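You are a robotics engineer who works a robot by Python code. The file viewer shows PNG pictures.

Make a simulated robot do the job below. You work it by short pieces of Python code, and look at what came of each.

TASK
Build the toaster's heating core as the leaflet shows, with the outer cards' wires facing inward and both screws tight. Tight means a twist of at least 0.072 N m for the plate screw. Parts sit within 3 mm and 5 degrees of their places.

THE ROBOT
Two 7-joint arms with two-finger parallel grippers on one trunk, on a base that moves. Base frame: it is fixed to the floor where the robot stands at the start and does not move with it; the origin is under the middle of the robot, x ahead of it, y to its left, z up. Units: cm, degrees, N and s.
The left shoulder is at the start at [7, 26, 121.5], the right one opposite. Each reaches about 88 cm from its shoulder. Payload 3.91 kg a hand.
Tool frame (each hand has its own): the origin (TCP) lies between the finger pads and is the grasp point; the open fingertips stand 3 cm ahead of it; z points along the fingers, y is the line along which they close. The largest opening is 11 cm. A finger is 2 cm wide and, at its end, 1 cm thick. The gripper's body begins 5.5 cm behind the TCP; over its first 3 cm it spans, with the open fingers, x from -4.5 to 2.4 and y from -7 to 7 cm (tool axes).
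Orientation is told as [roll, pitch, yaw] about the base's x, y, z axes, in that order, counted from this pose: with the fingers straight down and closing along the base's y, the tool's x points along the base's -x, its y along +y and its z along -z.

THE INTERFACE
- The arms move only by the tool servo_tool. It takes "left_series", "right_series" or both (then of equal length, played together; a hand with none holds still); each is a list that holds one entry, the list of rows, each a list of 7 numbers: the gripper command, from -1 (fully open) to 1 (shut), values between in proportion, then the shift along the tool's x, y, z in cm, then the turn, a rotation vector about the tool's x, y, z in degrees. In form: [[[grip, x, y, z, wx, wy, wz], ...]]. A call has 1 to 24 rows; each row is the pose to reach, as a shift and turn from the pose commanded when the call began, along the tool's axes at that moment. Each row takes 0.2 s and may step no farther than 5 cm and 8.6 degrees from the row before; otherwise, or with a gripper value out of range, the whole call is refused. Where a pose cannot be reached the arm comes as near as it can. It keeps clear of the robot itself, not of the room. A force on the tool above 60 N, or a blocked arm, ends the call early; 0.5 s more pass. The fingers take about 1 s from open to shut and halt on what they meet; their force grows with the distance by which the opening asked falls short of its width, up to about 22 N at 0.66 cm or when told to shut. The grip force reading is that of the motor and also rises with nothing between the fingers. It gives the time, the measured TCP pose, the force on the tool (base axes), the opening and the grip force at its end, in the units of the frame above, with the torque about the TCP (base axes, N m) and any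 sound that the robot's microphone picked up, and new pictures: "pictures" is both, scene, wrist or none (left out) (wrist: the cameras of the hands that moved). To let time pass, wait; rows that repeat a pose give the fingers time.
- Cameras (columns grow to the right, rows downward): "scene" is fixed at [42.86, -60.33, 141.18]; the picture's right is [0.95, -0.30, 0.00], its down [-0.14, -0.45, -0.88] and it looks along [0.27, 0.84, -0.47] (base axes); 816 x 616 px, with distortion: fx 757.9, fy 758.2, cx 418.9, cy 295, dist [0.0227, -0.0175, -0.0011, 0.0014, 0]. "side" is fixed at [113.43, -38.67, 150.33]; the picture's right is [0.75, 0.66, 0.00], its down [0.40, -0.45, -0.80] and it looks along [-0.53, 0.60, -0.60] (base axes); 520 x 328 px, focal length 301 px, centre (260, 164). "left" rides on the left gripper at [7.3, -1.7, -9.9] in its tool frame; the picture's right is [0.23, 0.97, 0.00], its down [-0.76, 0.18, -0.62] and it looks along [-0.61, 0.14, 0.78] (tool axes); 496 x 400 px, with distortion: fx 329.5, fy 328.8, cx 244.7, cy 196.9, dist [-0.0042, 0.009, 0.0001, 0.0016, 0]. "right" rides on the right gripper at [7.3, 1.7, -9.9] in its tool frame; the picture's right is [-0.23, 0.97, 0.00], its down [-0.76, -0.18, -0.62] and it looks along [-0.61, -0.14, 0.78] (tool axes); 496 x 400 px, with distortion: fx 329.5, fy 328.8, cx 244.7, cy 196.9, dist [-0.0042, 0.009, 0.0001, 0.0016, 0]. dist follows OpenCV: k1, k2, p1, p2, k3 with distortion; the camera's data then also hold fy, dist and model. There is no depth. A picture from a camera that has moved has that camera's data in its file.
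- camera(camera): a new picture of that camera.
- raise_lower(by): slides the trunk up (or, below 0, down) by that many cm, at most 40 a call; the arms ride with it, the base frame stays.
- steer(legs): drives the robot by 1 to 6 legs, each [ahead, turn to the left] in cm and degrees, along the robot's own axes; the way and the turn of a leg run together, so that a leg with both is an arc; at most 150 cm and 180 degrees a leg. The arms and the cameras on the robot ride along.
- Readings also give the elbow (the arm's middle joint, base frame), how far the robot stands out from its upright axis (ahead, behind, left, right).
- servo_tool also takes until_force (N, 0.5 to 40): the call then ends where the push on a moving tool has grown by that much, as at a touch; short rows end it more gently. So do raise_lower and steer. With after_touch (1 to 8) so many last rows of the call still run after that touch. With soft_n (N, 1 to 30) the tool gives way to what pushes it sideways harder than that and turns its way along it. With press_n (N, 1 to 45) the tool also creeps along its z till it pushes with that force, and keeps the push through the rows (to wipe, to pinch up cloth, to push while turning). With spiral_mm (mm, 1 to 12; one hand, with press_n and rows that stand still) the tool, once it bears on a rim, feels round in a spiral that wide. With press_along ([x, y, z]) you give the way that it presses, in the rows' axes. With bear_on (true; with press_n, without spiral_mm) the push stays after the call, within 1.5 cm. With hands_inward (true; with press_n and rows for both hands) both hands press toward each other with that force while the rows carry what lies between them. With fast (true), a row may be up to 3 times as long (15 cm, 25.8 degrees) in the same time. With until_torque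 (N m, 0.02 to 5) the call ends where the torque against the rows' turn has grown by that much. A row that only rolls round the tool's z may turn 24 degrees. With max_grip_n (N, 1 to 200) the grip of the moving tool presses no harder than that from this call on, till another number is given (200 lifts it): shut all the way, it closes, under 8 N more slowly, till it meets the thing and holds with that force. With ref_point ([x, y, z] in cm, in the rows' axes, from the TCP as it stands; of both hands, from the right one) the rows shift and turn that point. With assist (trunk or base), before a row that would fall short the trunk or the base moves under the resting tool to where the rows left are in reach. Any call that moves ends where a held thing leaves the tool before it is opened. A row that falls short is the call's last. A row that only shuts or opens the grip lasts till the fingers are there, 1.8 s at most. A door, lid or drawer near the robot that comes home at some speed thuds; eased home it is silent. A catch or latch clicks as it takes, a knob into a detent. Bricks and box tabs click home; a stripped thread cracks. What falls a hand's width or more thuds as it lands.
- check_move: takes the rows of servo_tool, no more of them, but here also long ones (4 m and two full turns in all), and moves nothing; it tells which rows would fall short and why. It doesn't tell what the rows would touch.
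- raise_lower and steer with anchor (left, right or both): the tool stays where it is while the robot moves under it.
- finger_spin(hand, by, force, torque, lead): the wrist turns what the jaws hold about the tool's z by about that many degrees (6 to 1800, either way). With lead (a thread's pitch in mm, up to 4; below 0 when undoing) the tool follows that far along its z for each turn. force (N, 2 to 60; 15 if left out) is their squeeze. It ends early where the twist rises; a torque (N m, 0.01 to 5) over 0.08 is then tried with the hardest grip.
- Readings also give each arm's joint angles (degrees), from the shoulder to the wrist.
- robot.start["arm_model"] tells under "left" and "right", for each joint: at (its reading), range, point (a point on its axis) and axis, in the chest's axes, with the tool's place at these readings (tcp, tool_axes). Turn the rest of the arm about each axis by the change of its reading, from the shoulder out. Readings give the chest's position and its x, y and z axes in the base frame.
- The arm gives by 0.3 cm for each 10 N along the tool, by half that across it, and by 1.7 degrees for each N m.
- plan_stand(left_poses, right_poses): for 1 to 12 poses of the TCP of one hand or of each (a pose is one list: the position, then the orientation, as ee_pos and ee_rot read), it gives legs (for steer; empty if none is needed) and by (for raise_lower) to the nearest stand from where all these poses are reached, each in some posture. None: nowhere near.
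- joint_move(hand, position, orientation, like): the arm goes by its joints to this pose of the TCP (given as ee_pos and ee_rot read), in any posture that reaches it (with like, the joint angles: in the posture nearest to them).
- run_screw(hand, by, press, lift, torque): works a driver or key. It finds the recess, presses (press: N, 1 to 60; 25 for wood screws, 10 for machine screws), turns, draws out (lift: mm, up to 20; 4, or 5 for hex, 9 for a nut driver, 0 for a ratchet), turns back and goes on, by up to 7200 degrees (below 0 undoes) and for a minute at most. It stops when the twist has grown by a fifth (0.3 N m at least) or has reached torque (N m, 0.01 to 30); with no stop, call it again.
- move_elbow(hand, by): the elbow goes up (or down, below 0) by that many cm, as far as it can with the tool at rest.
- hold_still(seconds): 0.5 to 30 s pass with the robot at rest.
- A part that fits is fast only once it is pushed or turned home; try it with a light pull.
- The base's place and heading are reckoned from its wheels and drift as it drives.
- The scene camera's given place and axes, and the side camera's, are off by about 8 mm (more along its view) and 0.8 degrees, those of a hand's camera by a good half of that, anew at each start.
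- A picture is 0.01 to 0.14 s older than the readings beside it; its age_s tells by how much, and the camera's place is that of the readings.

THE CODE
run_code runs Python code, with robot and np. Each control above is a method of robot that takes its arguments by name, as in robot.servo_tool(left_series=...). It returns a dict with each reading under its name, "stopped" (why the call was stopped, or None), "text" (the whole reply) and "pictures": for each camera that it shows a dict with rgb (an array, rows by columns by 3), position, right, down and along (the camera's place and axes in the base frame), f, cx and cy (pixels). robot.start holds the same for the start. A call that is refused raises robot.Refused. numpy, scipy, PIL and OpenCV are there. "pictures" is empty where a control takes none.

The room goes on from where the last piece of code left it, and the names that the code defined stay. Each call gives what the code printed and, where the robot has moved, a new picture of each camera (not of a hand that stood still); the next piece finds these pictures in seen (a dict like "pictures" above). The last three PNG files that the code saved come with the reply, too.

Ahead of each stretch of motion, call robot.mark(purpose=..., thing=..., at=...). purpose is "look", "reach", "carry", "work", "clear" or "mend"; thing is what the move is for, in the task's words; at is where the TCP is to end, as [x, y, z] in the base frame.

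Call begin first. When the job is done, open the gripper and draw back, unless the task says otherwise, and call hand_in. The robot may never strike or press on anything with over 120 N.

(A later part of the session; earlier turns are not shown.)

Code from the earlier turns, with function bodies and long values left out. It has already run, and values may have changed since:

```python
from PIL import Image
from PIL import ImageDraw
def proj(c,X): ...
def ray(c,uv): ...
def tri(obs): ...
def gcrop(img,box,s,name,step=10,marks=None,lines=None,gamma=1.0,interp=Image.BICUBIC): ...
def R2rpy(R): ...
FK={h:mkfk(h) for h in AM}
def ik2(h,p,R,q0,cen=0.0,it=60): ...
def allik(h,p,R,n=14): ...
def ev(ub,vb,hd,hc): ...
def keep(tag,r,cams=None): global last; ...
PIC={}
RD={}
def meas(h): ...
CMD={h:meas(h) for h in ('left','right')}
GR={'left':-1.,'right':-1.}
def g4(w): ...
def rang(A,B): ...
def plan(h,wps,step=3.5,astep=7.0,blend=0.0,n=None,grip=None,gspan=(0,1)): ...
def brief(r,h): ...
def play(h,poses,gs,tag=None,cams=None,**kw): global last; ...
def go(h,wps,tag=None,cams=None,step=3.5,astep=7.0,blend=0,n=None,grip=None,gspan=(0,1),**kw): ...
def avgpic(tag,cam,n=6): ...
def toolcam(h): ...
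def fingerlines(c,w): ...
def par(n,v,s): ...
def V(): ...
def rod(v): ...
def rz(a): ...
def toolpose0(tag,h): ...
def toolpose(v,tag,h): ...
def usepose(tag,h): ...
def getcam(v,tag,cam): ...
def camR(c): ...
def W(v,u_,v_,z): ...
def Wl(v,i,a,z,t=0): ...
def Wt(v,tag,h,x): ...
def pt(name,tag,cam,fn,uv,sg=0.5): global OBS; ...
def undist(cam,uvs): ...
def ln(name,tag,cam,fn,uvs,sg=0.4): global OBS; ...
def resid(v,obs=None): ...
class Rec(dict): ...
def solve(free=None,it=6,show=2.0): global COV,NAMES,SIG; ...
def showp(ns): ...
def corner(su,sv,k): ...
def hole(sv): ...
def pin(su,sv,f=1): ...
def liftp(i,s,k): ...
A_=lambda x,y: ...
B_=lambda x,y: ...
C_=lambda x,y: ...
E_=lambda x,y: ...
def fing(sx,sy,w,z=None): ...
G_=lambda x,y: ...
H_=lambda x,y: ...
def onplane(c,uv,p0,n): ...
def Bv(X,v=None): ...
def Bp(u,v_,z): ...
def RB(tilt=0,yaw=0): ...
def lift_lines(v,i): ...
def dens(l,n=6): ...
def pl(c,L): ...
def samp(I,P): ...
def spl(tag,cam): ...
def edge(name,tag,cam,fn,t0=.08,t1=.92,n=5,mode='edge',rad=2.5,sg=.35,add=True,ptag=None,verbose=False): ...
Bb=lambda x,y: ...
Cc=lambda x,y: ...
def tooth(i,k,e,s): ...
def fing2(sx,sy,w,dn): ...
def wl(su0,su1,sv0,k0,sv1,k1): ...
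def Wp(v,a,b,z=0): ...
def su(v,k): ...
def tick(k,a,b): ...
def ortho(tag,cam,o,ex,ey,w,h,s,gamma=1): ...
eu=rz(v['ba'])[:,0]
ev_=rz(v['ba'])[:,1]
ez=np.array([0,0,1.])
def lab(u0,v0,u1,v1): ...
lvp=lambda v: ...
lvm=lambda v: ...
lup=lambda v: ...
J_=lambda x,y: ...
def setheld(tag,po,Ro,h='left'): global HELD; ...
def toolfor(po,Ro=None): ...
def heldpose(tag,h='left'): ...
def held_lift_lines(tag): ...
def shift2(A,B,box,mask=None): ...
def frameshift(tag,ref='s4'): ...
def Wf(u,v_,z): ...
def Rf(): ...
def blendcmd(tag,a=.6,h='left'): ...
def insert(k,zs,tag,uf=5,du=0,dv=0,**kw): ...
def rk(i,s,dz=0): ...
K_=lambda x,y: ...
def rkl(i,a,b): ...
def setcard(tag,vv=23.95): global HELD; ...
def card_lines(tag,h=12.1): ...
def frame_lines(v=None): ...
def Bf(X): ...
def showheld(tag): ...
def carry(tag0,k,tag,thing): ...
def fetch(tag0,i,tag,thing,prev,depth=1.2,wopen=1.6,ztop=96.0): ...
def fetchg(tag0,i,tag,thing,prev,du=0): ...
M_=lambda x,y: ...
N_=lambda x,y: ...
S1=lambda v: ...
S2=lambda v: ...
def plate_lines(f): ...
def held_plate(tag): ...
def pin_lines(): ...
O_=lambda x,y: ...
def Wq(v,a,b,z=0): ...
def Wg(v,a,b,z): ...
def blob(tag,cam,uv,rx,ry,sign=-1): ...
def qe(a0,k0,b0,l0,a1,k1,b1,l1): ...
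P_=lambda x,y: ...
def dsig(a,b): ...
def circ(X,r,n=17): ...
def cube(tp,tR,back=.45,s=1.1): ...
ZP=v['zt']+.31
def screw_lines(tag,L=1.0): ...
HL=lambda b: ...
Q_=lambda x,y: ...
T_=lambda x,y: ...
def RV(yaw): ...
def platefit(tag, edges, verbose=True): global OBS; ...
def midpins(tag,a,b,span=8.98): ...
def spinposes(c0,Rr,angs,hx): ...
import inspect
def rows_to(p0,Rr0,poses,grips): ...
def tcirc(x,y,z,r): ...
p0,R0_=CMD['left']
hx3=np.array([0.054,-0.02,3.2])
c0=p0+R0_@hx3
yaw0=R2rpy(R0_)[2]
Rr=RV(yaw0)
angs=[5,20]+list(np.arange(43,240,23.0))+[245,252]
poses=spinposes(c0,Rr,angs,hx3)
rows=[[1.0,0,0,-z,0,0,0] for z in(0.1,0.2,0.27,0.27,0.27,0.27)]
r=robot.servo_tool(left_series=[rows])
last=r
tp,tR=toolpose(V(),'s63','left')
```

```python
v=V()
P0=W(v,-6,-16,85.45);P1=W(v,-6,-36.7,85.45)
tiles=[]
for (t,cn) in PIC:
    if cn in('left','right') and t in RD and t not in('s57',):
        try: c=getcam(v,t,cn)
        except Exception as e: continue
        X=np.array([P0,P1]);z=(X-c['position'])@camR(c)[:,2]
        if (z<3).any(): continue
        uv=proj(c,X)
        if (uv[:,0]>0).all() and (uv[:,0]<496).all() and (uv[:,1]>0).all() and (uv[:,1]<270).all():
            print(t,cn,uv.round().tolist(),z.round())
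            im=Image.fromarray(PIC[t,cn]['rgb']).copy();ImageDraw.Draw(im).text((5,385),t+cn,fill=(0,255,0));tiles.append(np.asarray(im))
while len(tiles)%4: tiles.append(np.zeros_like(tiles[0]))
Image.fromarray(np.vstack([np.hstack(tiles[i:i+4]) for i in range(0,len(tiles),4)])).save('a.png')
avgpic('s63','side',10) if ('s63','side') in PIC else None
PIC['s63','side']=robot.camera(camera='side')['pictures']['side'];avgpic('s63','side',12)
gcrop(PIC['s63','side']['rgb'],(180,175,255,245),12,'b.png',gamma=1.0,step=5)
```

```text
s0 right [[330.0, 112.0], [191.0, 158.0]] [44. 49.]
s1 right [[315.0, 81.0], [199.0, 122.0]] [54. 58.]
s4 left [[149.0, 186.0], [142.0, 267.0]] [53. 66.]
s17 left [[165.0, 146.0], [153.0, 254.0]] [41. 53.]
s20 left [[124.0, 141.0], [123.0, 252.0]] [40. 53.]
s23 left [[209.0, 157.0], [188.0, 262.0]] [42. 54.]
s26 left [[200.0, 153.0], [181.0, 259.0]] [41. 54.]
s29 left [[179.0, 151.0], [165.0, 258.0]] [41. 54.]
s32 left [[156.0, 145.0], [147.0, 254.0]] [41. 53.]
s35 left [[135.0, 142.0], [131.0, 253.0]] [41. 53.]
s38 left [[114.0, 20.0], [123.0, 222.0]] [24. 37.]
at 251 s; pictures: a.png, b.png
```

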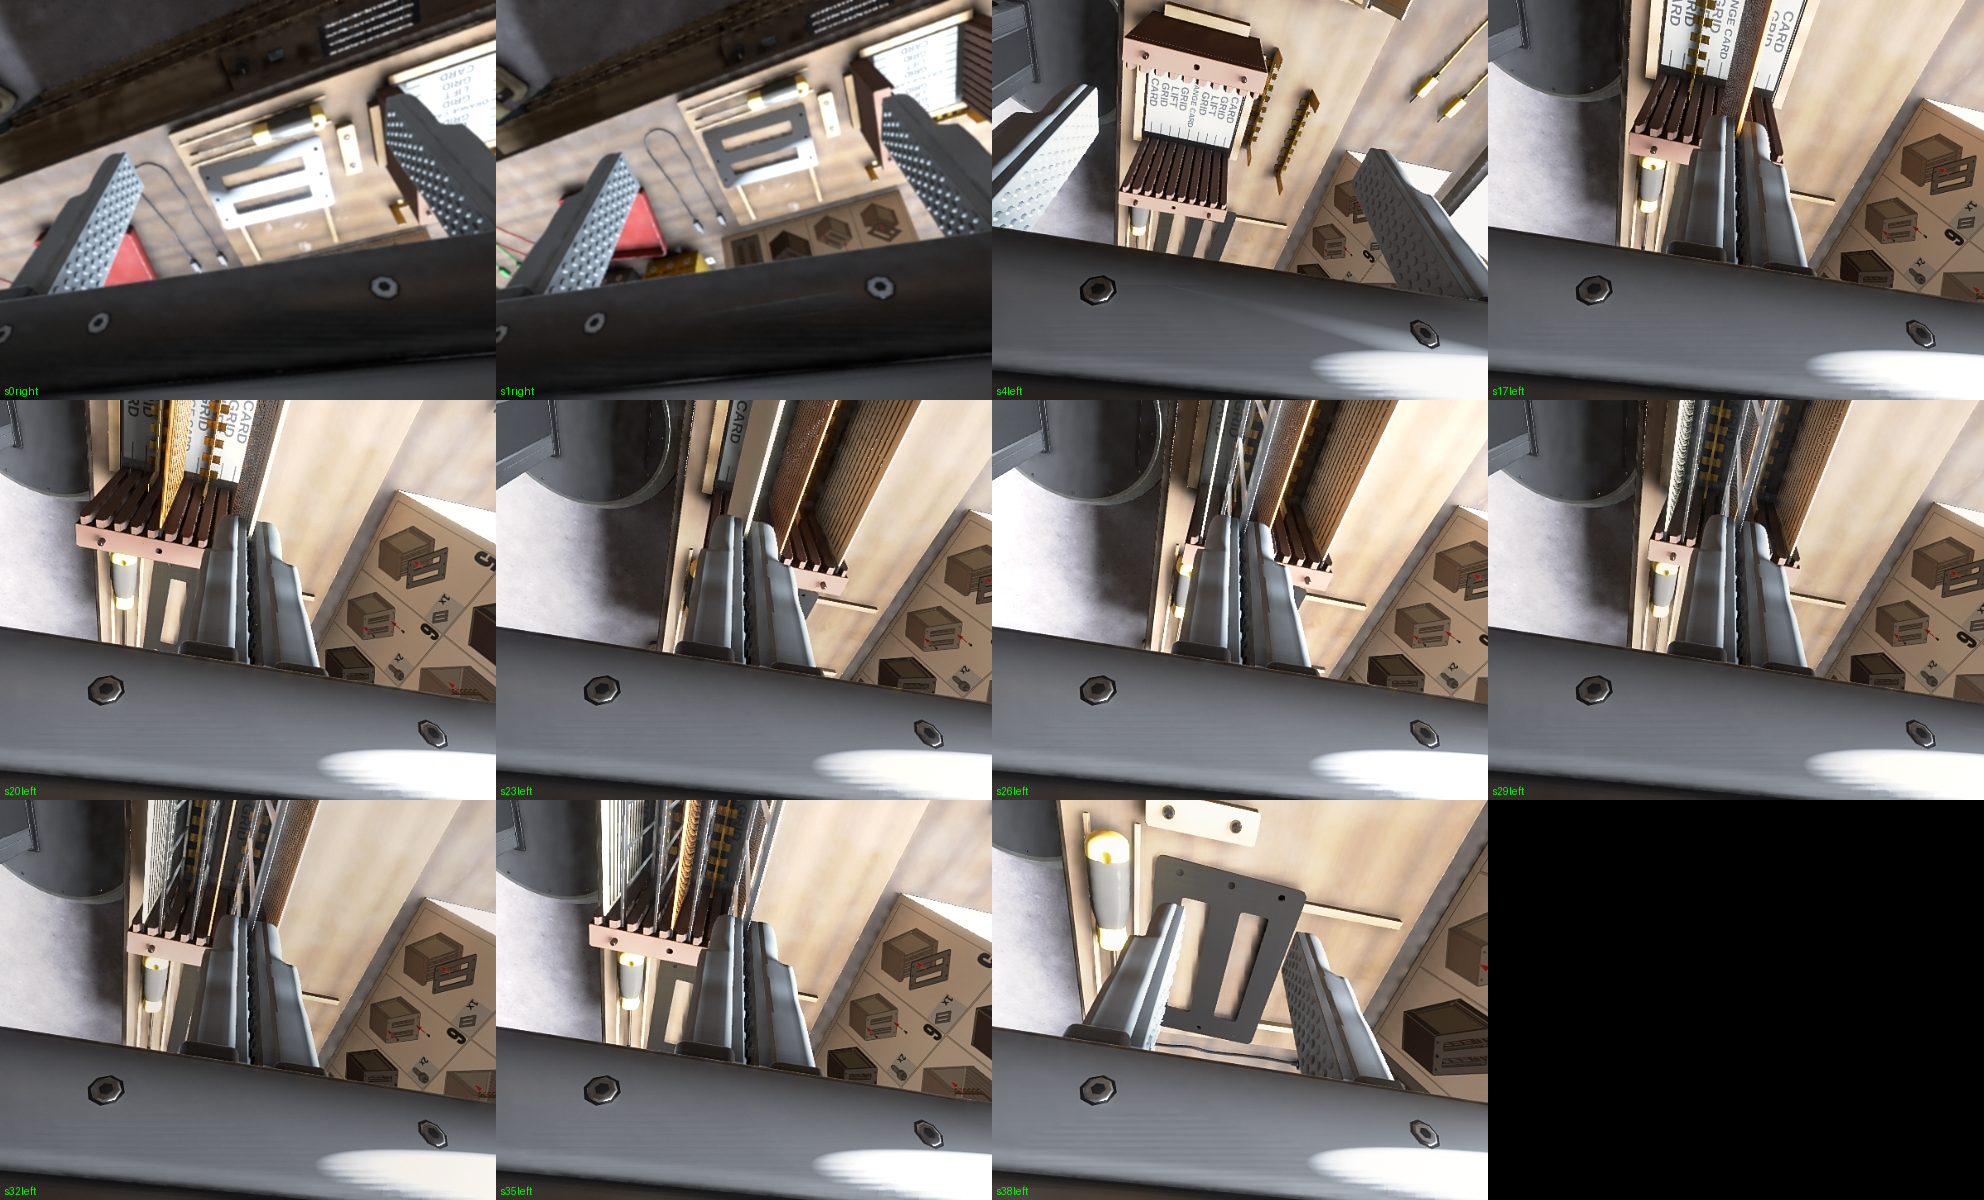

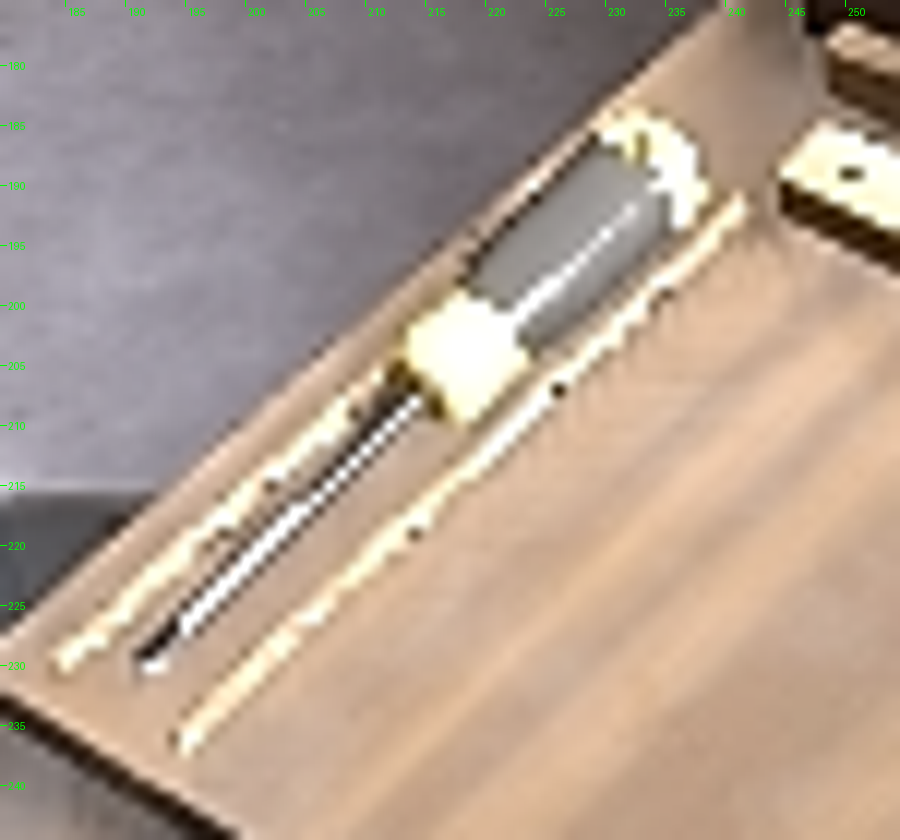

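```python
from scipy.optimize import least_squares
v=V()
cs=getcam(v,'s63','scene');cd=getcam(v,'s63','side');c60=getcam(v,'s60','left');c38=getcam(v,'s38','left');c61=getcam(v,'s61','left')
for nm,obs in [('tip',[(cs,(461.3,546.6)),(cd,(191.0,230.5))]),('hole',[(cs,(387.3,416.4)),(cd,(233,187)),(c60,(154.8,152.5)),(c38,(114.7,58))]),
   ('railL near',[(cs,(448,559.5)),(cd,(184.7,229.8))]),('railR near',[(cs,(483.3,546)),(cd,(194.8,236.8))]),('railL far',[(cs,(363.5,429.5)),(c38,(94.5,12))]),('railR far',[(cd,(241.3,191.3)),(c38,(145.5,23.5))])]:
    X,e=tri(obs);print(nm,Bv(X).round(2),e)
def linedist(c,A,B,uv):
    a,b=proj(c,np.array([A,B]));t=np.clip(np.dot(uv-a,b-a)/np.dot(b-a,b-a),-1,2)
    o,d=ray(c,uv);n=np.cross(d,B-A);n/=np.linalg.norm(n)
    return np.dot(A-o,n)/np.linalg.norm((A+B)/2-o)*c['f']
def res(x):
    A=W(v,x[0],-26.5,x[1]);B=W(v,x[2],x[4],x[3])
    e=list(proj(cs,B)[0]-[461.3,546.6])+list(.5*(proj(cd,B)[0]-[191,230.5]))
    for c,uv in [(cs,(416.5,476.3)),(cs,(435.3,504.6)),(cs,(453.6,533.3)),(cd,(214,208.3)),(cd,(195,226.3)),(c60,(149.0,219)),(c60,(147.7,247)),(c38,(121.7,152)),(c38,(122.3,164))]:
        e.append(linedist(c,A,B,np.array(uv)))
    return e
s=least_squares(res,[-6,85.4,-6,85.4,-36.7]);print(s.x.round(2),np.round(s.fun,1))
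x=s.x;DT=W(v,x[2],x[4],x[3]);DA=W(v,x[0],-26.5,x[1])-DT;DA/=np.linalg.norm(DA)   # tip, axis to the rear
def ring(T,A,s,r,n=25):
    a=np.cross(A,[0.3,0.1,1]);a/=np.linalg.norm(a);b=np.cross(A,a)
    return [T+s*A+r*(np.cos(t)*a+np.sin(t)*b) for t in np.linspace(0,6.283,n)]
prof=[(10,1.2),(12,1.15),(14.5,1.5),(18.3,1.5),(19.5,1.4),(20,0.9)]
def drv(T,A,prof): return [[T,T+20*A]]+[ring(T,A,s_,r_) for s_,r_ in prof]
L=drv(DT,DA,prof)
gcrop(PIC['s63','scene']['rgb'],(350,400,500,570),6,'a.png',gamma=.9,step=10,lines=pl(cs,L))
gcrop(PIC['s38','left']['rgb'],(75,10,165,170),6,'b.png',gamma=1.2,step=10,lines=pl(c38,L))
gcrop(PIC['s60','left']['rgb'],(100,105,200,255),6,'c.png',gamma=1.3,step=10,lines=pl(c60,L))
```

```text
tip [ -6.05 -36.97  84.34] [array([-0.2, -0.4]), array([-0. ,  0.1])]
hole [ -5.64 -18.22  87.  ] [array([ 0.5, -0.1]), array([-0.1, -0. ]), array([ 0.2, -0.6]), array([-0.4,  0.1])]
railL near [ -7.87 -37.66  84.12] [array([-0.2, -0.3]), array([-0. ,  0.1])]
railR near [ -3.92 -37.69  83.98] [array([0.4, 0.6]), array([ 0.1, -0.2])]
railL far [ -7.86 -15.98  84.25] [array([0.4, 0.1]), array([-0.6, -0.4])]
railR far [ -4.03 -16.05  84.31] [array([0.1, 0. ]), array([-0.6,  0.2])]
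[ -5.99  84.98  -5.98  84.27 -36.96] [ 0.4 -0.2  0.1  0.2 -0.3  0.3  0.2  0.1 -0.5  0.   0.7 -0.1 -0.2]
at 251 s; pictures: a.png, b.png, c.png
```

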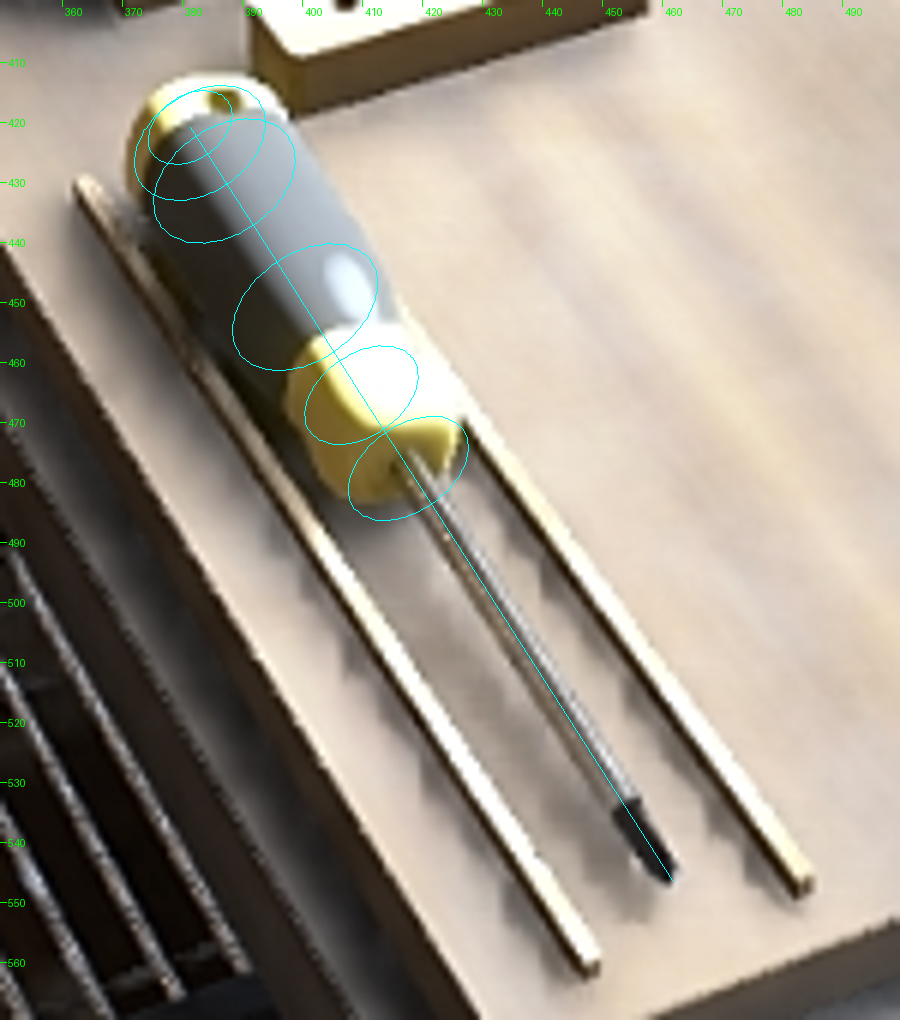

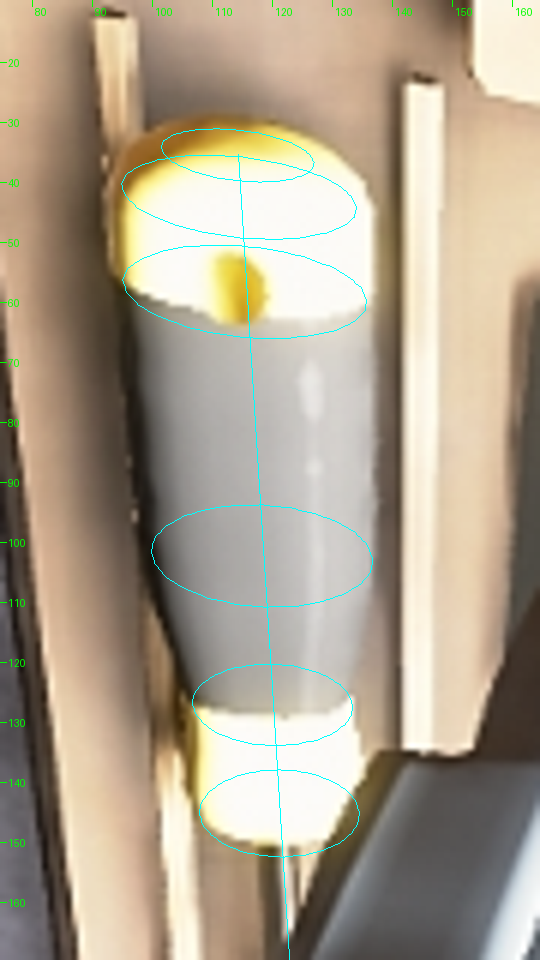

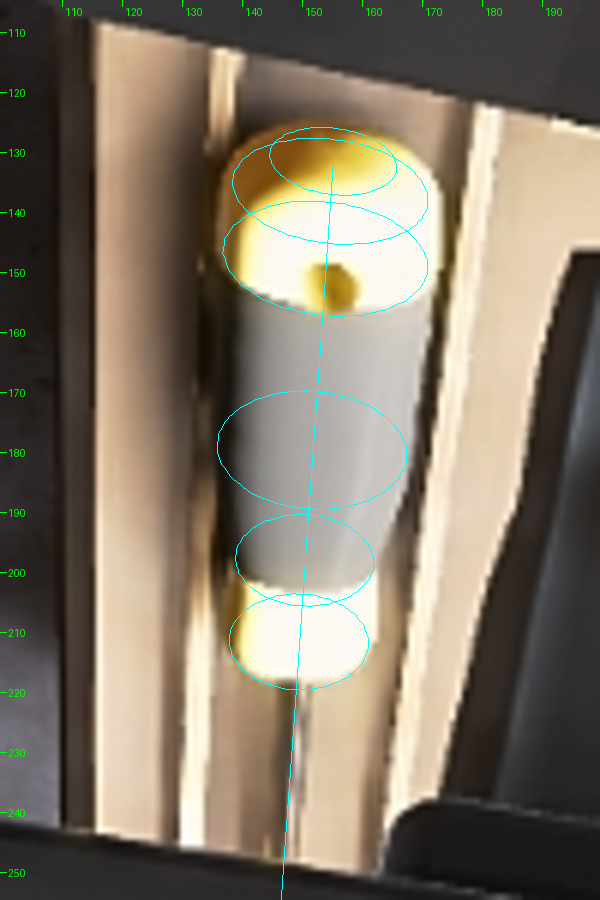

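```python
v=V()
def plan2(wl,wr,n,kl={},kr={}):
    out={}
    if wl is not None: out['left']=plan('left',wl,n=n,**kl)
    if wr is not None: out['right']=plan('right',wr,n=n,**kr)
    return out
def rows2(P): return {h+'_series':[rows_to(*CMD[h],*P[h])] for h in P}
def steps(P):
    for h in P:
        ps=[CMD[h]]+list(P[h][0])
        print(h,'max step',max(np.linalg.norm(a[0]-b[0]) for a,b in zip(ps,ps[1:])).round(2),'max turn',round(max(rang(a[1],b[1]) for a,b in zip(ps,ps[1:])),2))
def play2(P,tag=None,cams=('left','right','scene','side'),**kw):
    global last
    r=robot.servo_tool(**rows2(P),**kw);last=r
    for h in P:
        GR[h]=P[h][1][-1];CMD[h]=P[h][0][-1] if not r['stopped'] else meas(h);brief(r,h)
    if tag: keep(tag,r,list(cams))
    return r
pitch=np.degrees(np.arcsin(DA[2]));print('pitch',pitch)
SG=11.3; ZG=2.33
Rp=RB(pitch)
pp=DT+SG*DA-Rp@np.array([0,0,ZG])
print('pick',Bv(pp),'tips',Bv(pp+Rp@[0,0,3]))
Rho=RB(90)
print(Rho.T@ez,Bv(W(v,0,0,0)+Rho[:,2]))
HO=W(v,-1.5,-20,111.0)       # neck at the handover
pho=HO-Rho@np.array([0,0,ZG])
SL=16.5
Rl=RB(0,-90);pl_=HO+(SL-SG)*ez
print(Bv(CMD['right'][0]),R2rpy(CMD['right'][1]),GR, Bv(meas('right')[0]),R2rpy(meas('right')[1]))
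chain=[(pp+8*ez,Rp),(pp,Rp),(pp+5*ez,Rp)]+[((pp+5*ez)*(1-t)+pho*t,RB(pitch+(90-pitch)*t)) for t in(.2,.4,.6,.8,1)]+[(pho-8*ev_,Rho)]
print(robot.check_move(right_series=[rows_to(*CMD['right'],chain,[0]*len(chain))])['text'])
tp,tR=toolpose(v,'s63','left')
CMD['left']=(tp+0.06*ez,tR)
y0=R2rpy(tR)[2]
chl=[(tp+3*ez,tR),(W(v,0,-5,124),RV(y0+90)),(pl_+9*ez,Rl),(pl_,Rl),(Wf(0,-8.66,116),Rl),(Wf(0,8.66,116),Rl)]
print(robot.check_move(left_series=[rows_to(*CMD['left'],chl,[0]*len(chl))])['text'])
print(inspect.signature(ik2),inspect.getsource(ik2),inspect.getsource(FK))
```

```text
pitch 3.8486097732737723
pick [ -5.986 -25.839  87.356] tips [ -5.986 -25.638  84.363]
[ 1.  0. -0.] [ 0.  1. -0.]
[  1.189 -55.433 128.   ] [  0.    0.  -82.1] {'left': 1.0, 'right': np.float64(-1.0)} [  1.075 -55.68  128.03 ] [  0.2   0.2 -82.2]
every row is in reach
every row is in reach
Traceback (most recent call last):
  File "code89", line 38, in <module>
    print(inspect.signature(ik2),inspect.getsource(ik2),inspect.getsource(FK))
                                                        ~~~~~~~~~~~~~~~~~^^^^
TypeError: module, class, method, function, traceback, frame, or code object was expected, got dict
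at 251 s; pictures: scene, side
```

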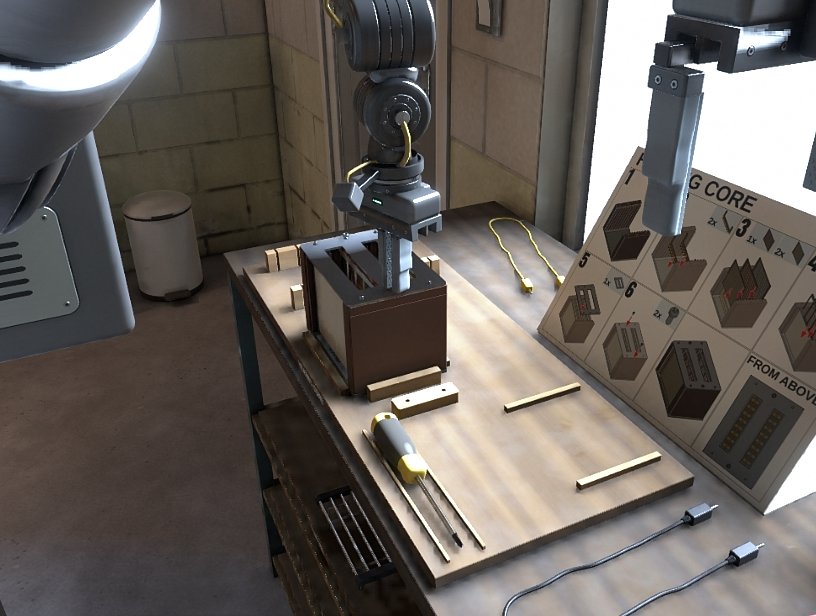

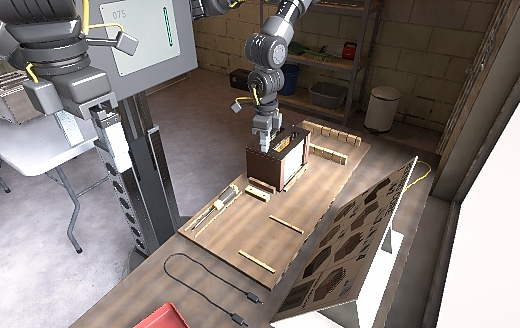

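```python
pw=W(v,0,-5,124)
robot.mark(purpose='clear',thing='second plate screw',at=list(map(float,pw)))
r=robot.servo_tool(left_series=[[[g4(2.4),0,0,0,0,0,0]]]);last=r;GR['left']=g4(2.4);brief(r,'left')
keep('s64a',r,['left'])
tp,tR=toolpose(v,'s64a','left');print(Bv(tp),R2rpy(tR),Bv(CMD['left'][0]))
assert r['left_width']>1.8
CMD['left']=(tp,tR)
pr,Rr_=meas('right');CMD['right']=(0.5*(CMD['right'][0]+pr),CMD['right'][1])
y0=R2rpy(tR)[2]
P=plan2([(tp+3*ez,tR),(pw,RV(y0+100))],[(pp+11*ez-1.0*ev_,Rp),(pp+2.6*ez,Rp)],24,dict(blend=0.5,grip=g4(5.4),gspan=(.25,.8),step=2.0),dict(blend=1.6,grip=g4(4.4),gspan=(.1,.7)))
steps(P)
print(robot.check_move(**rows2(P))['text'])
robot.mark(purpose='reach',thing='screwdriver',at=list(map(float,pp)))
r=play2(P,'s64')
avgpic('s64','scene',6);avgpic('s64','right',6)
gcrop(PIC['s64','scene']['rgb'],(350,400,500,570),6,'a.png',gamma=.9,step=10)
cr=getcam(v,'s64','right')
gcrop(PIC['s64','right']['rgb'],(120,0,380,270),4,'b.png',step=20,lines=pl(cr,drv(DT,DA,prof)))
```

```text
t=251.8 left B=[  0.064  -8.798 101.22 ] rot=[0.1, 0.1, 25.3] F=[0.5, -0.3, 1.1] T=[0.01, 0.02, -0.01] w=2.36 gf=0.0 q=[104.4, 9.8, -125.3, 113.4, -54.5, 1.1, -152.9] chestz=133.58 stopped=None ["left joints allow a turn about the tool's z of: [20.0, -330.0]"]
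[ -0.013  -8.683 101.144] [ 0.091  0.116 25.426] [ -0.109  -8.662 101.126]
left max step 1.2 max turn 5.76
right max step 2.62 max turn 0.24
every row is in reach
t=257.0 left B=[ -0.036  -4.961 124.01 ] rot=[0.2, 0.0, 125.5] F=[-0.7, -1.4, 0.0] T=[0.02, 0.01, -0.01] w=5.38 gf=0.0 q=[128.9, 21.7, -109.6, 118.4, -68.6, 29.6, -56.0] chestz=133.57 stopped=None ["left joints allow a turn about the tool's z of: [120.0, -230.0]", "right joints allow a turn about the tool's z of: [260.0, -100.0]"]
t=257.0 right B=[ -5.744 -25.908  89.88 ] rot=[0.0, 3.7, -82.6] F=[0.3, 0.5, 0.4] T=[0.0, -0.01, 0.01] w=4.4 gf=0.0 q=[86.7, 4.7, -125.8, 110.1, -52.8, -15.6, -78.8] chestz=133.57 stopped=None ["left joints allow a turn about the tool's z of: [120.0, -230.0]", "right joints allow a turn about the tool's z of: [260.0, -100.0]"]
at 257 s; pictures: scene, right, left, side, a.png, b.png
```

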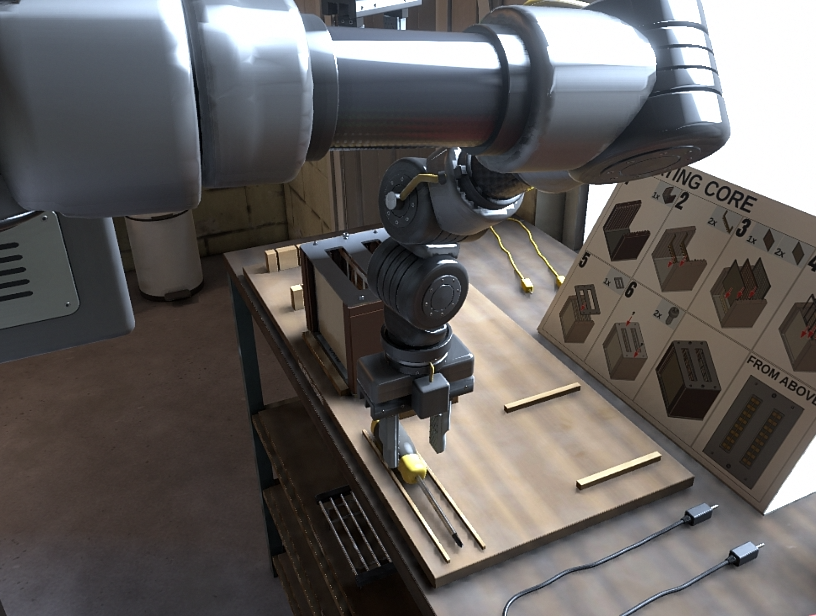

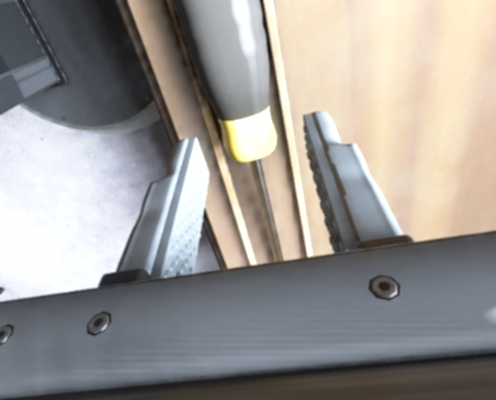

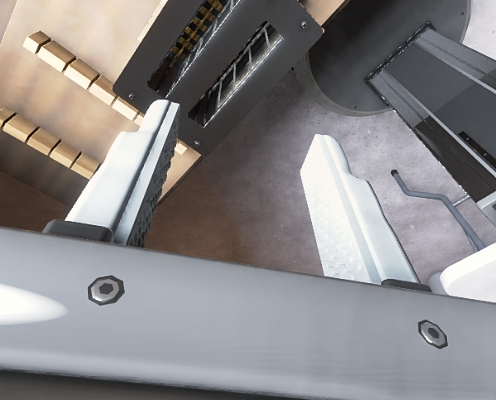

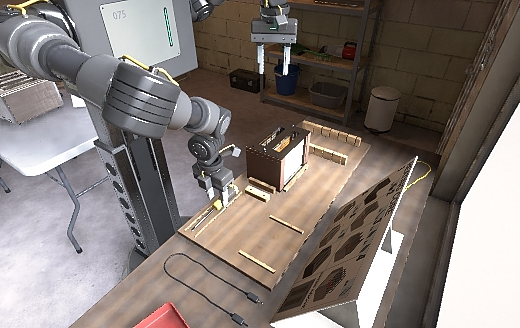

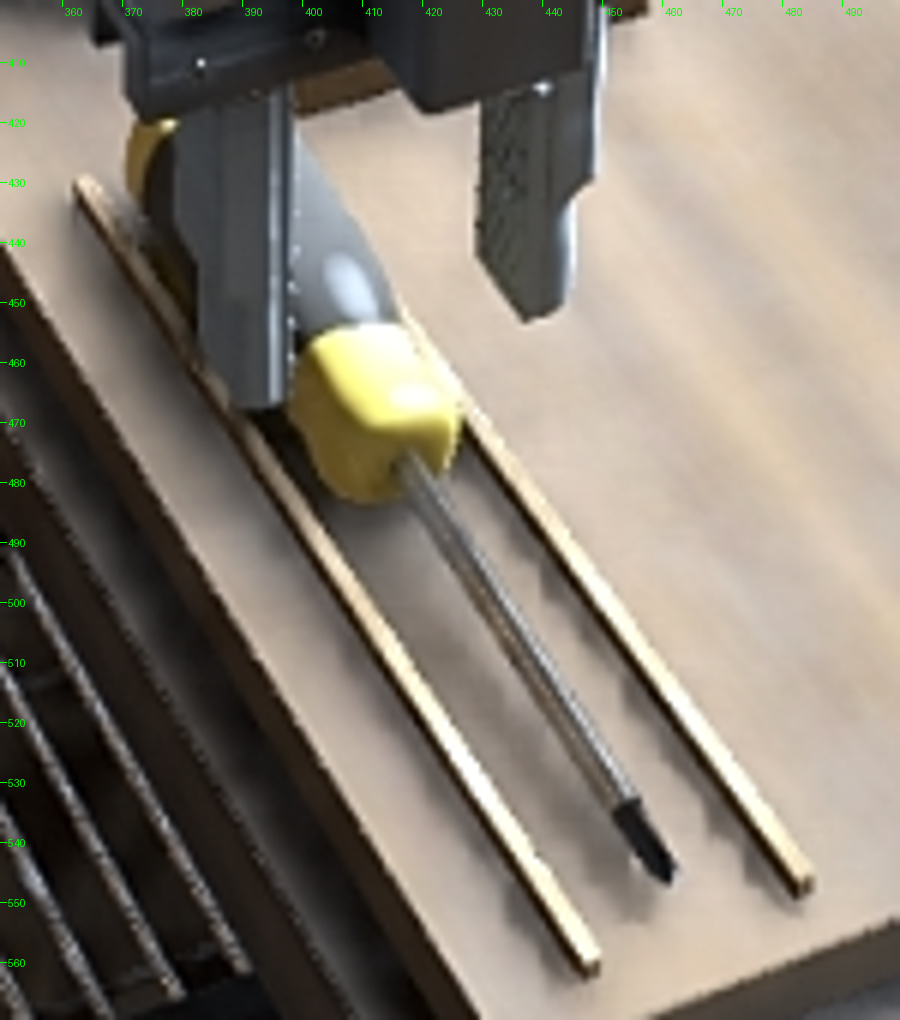

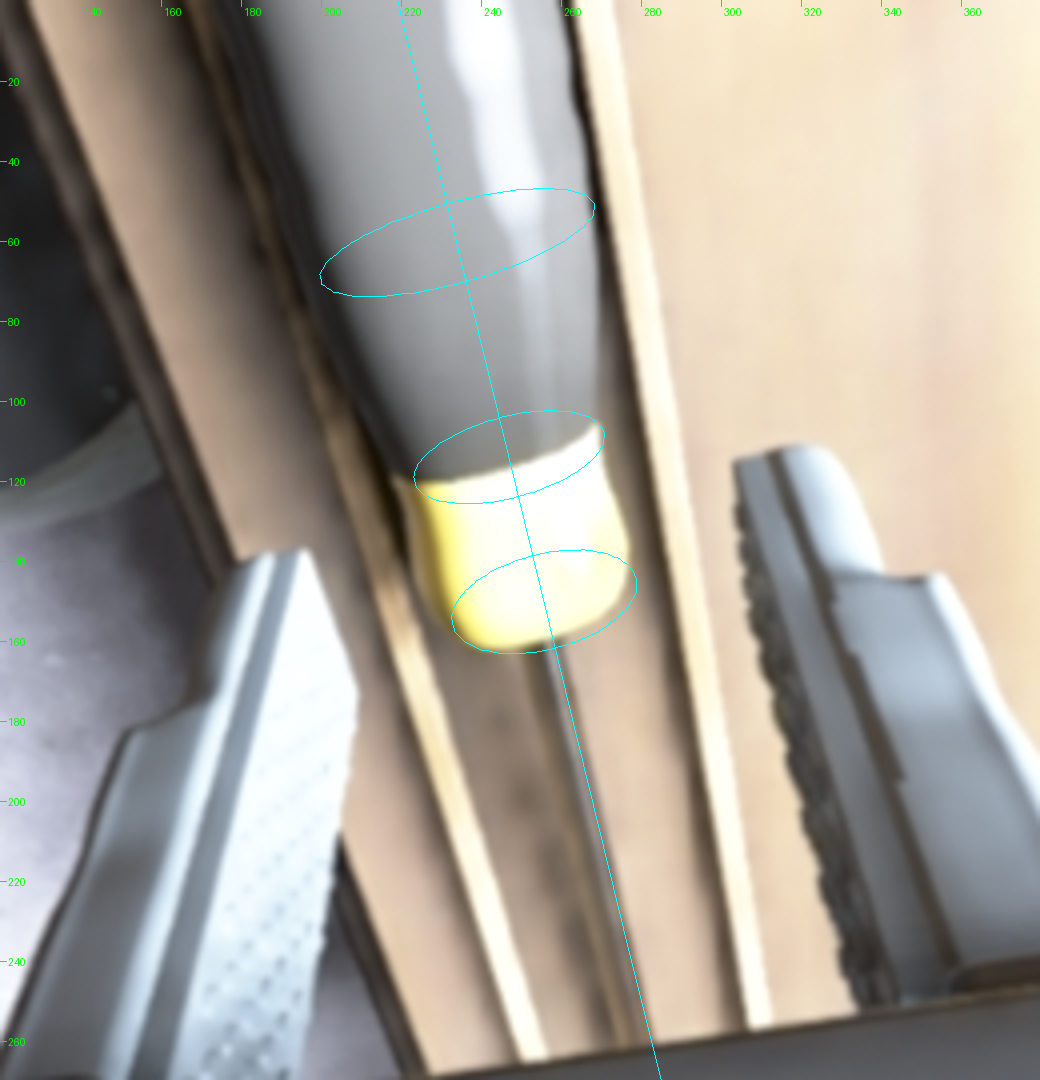

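```python
tp,tR=toolpose(v,'s64','right');print(Bv(tp),R2rpy(tR),last['right_elbow'],last['left_elbow'])
w=2.2
for q,uv in [((1,-w,3),(195.5,137)),((1,w,3),(303,115)),((-1,-w,3),(209,173))]:
    print(proj(cr,tp+tR@np.array(q))[0].round(1),uv)
cs=getcam(v,'s64','scene')
L=[]
for s in(-1,1):
    L.append([tp+tR@np.array(q) for q in [(-1,s*w,0),(-1,s*w,3),(1,s*w,3),(1,s*w,0)]])
gcrop(PIC['s64','scene']['rgb'],(370,410,460,490),10,'a.png',gamma=.8,step=10,lines=pl(cs,L))
gcrop(PIC['s64','right']['rgb'],(160,90,340,200),6,'b.png',step=10,lines=pl(cr,L))
```

```text
[ -5.832 -25.86   89.856] [  0.005   3.738 -82.628] [70.1, -18.82, 129.6] [52.9, 43.37, 155.68]
[197.7 132. ] (195.5, 137)
[300.8 110.6] (303, 115)
[211. 170.] (209, 173)
at 257 s; pictures: a.png, b.png
```

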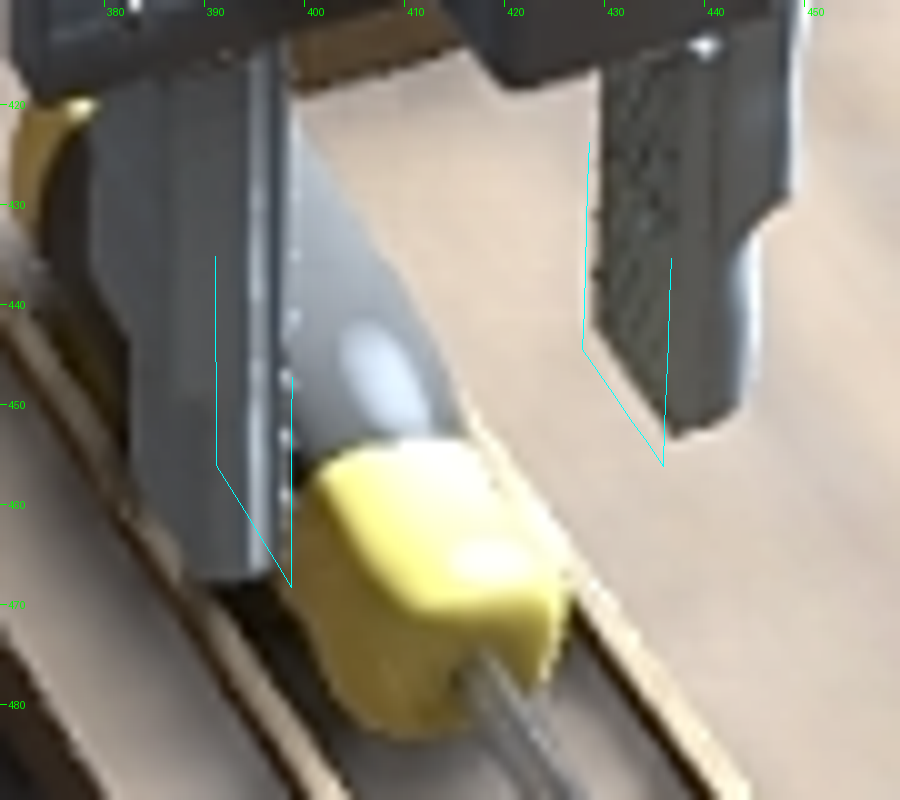

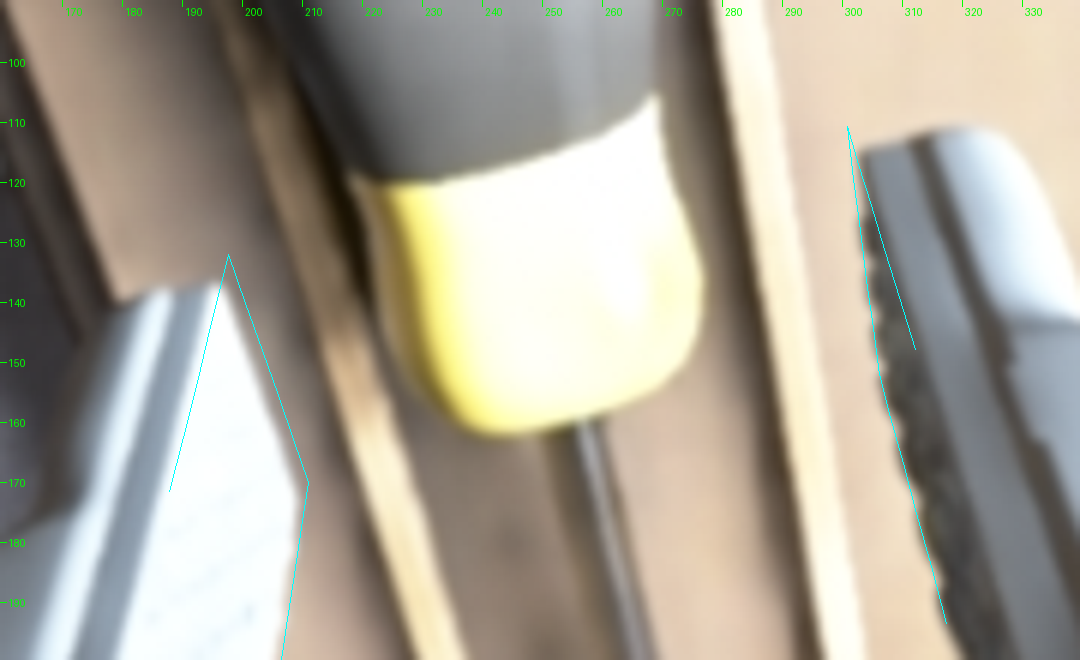

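```python
blendcmd('s64',0.8,'right')
pg2=pp-0.06*eu+0.02*ez
r=go('right',[(pg2+1.2*ez,Rp),(pg2,Rp)],n=7,until_force=3.0,grip=g4(3.7))
if not r['stopped']:
    r=play('right',[CMD['right']],[1.0],'s65',max_grip_n=200)
    avgpic('s65','scene',6);avgpic('s65','right',6)
    cr=getcam(v,'s65','right');cs=getcam(v,'s65','scene')
    gcrop(PIC['s65','scene']['rgb'],(350,400,500,570),6,'a.png',gamma=.9,step=10,lines=pl(cs,[[DT,DT+20*DA]]))
    gcrop(PIC['s65','right']['rgb'],(120,0,380,270),4,'b.png',step=20,lines=pl(cr,drv(DT,DA,prof)))
```

```text
t=258.9 right B=[ -6.011 -25.791  87.57 ] rot=[0.3, 4.1, -82.2] F=[-0.3, -0.3, -0.4] T=[-0.01, -0.01, 0.0] w=3.7 gf=0.0 q=[83.6, 4.5, -127.1, 107.2, -51.1, -17.4, -81.7] chestz=133.57 stopped=None ["right joints allow a turn about the tool's z of: [260.0, -90.0]"]
t=259.5 right B=[ -6.044 -25.736  87.44 ] rot=[0.3, 4.1, -82.2] F=[0.1, -0.2, 0.2] T=[0.01, -0.01, 0.0] w=2.67 gf=21.7 q=[83.6, 4.6, -127.1, 107.3, -51.0, -17.5, -81.7] chestz=133.57 stopped=None ["right joints allow a turn about the tool's z of: [260.0, -90.0]"]
at 260 s; pictures: scene, right, side, a.png, b.png
```

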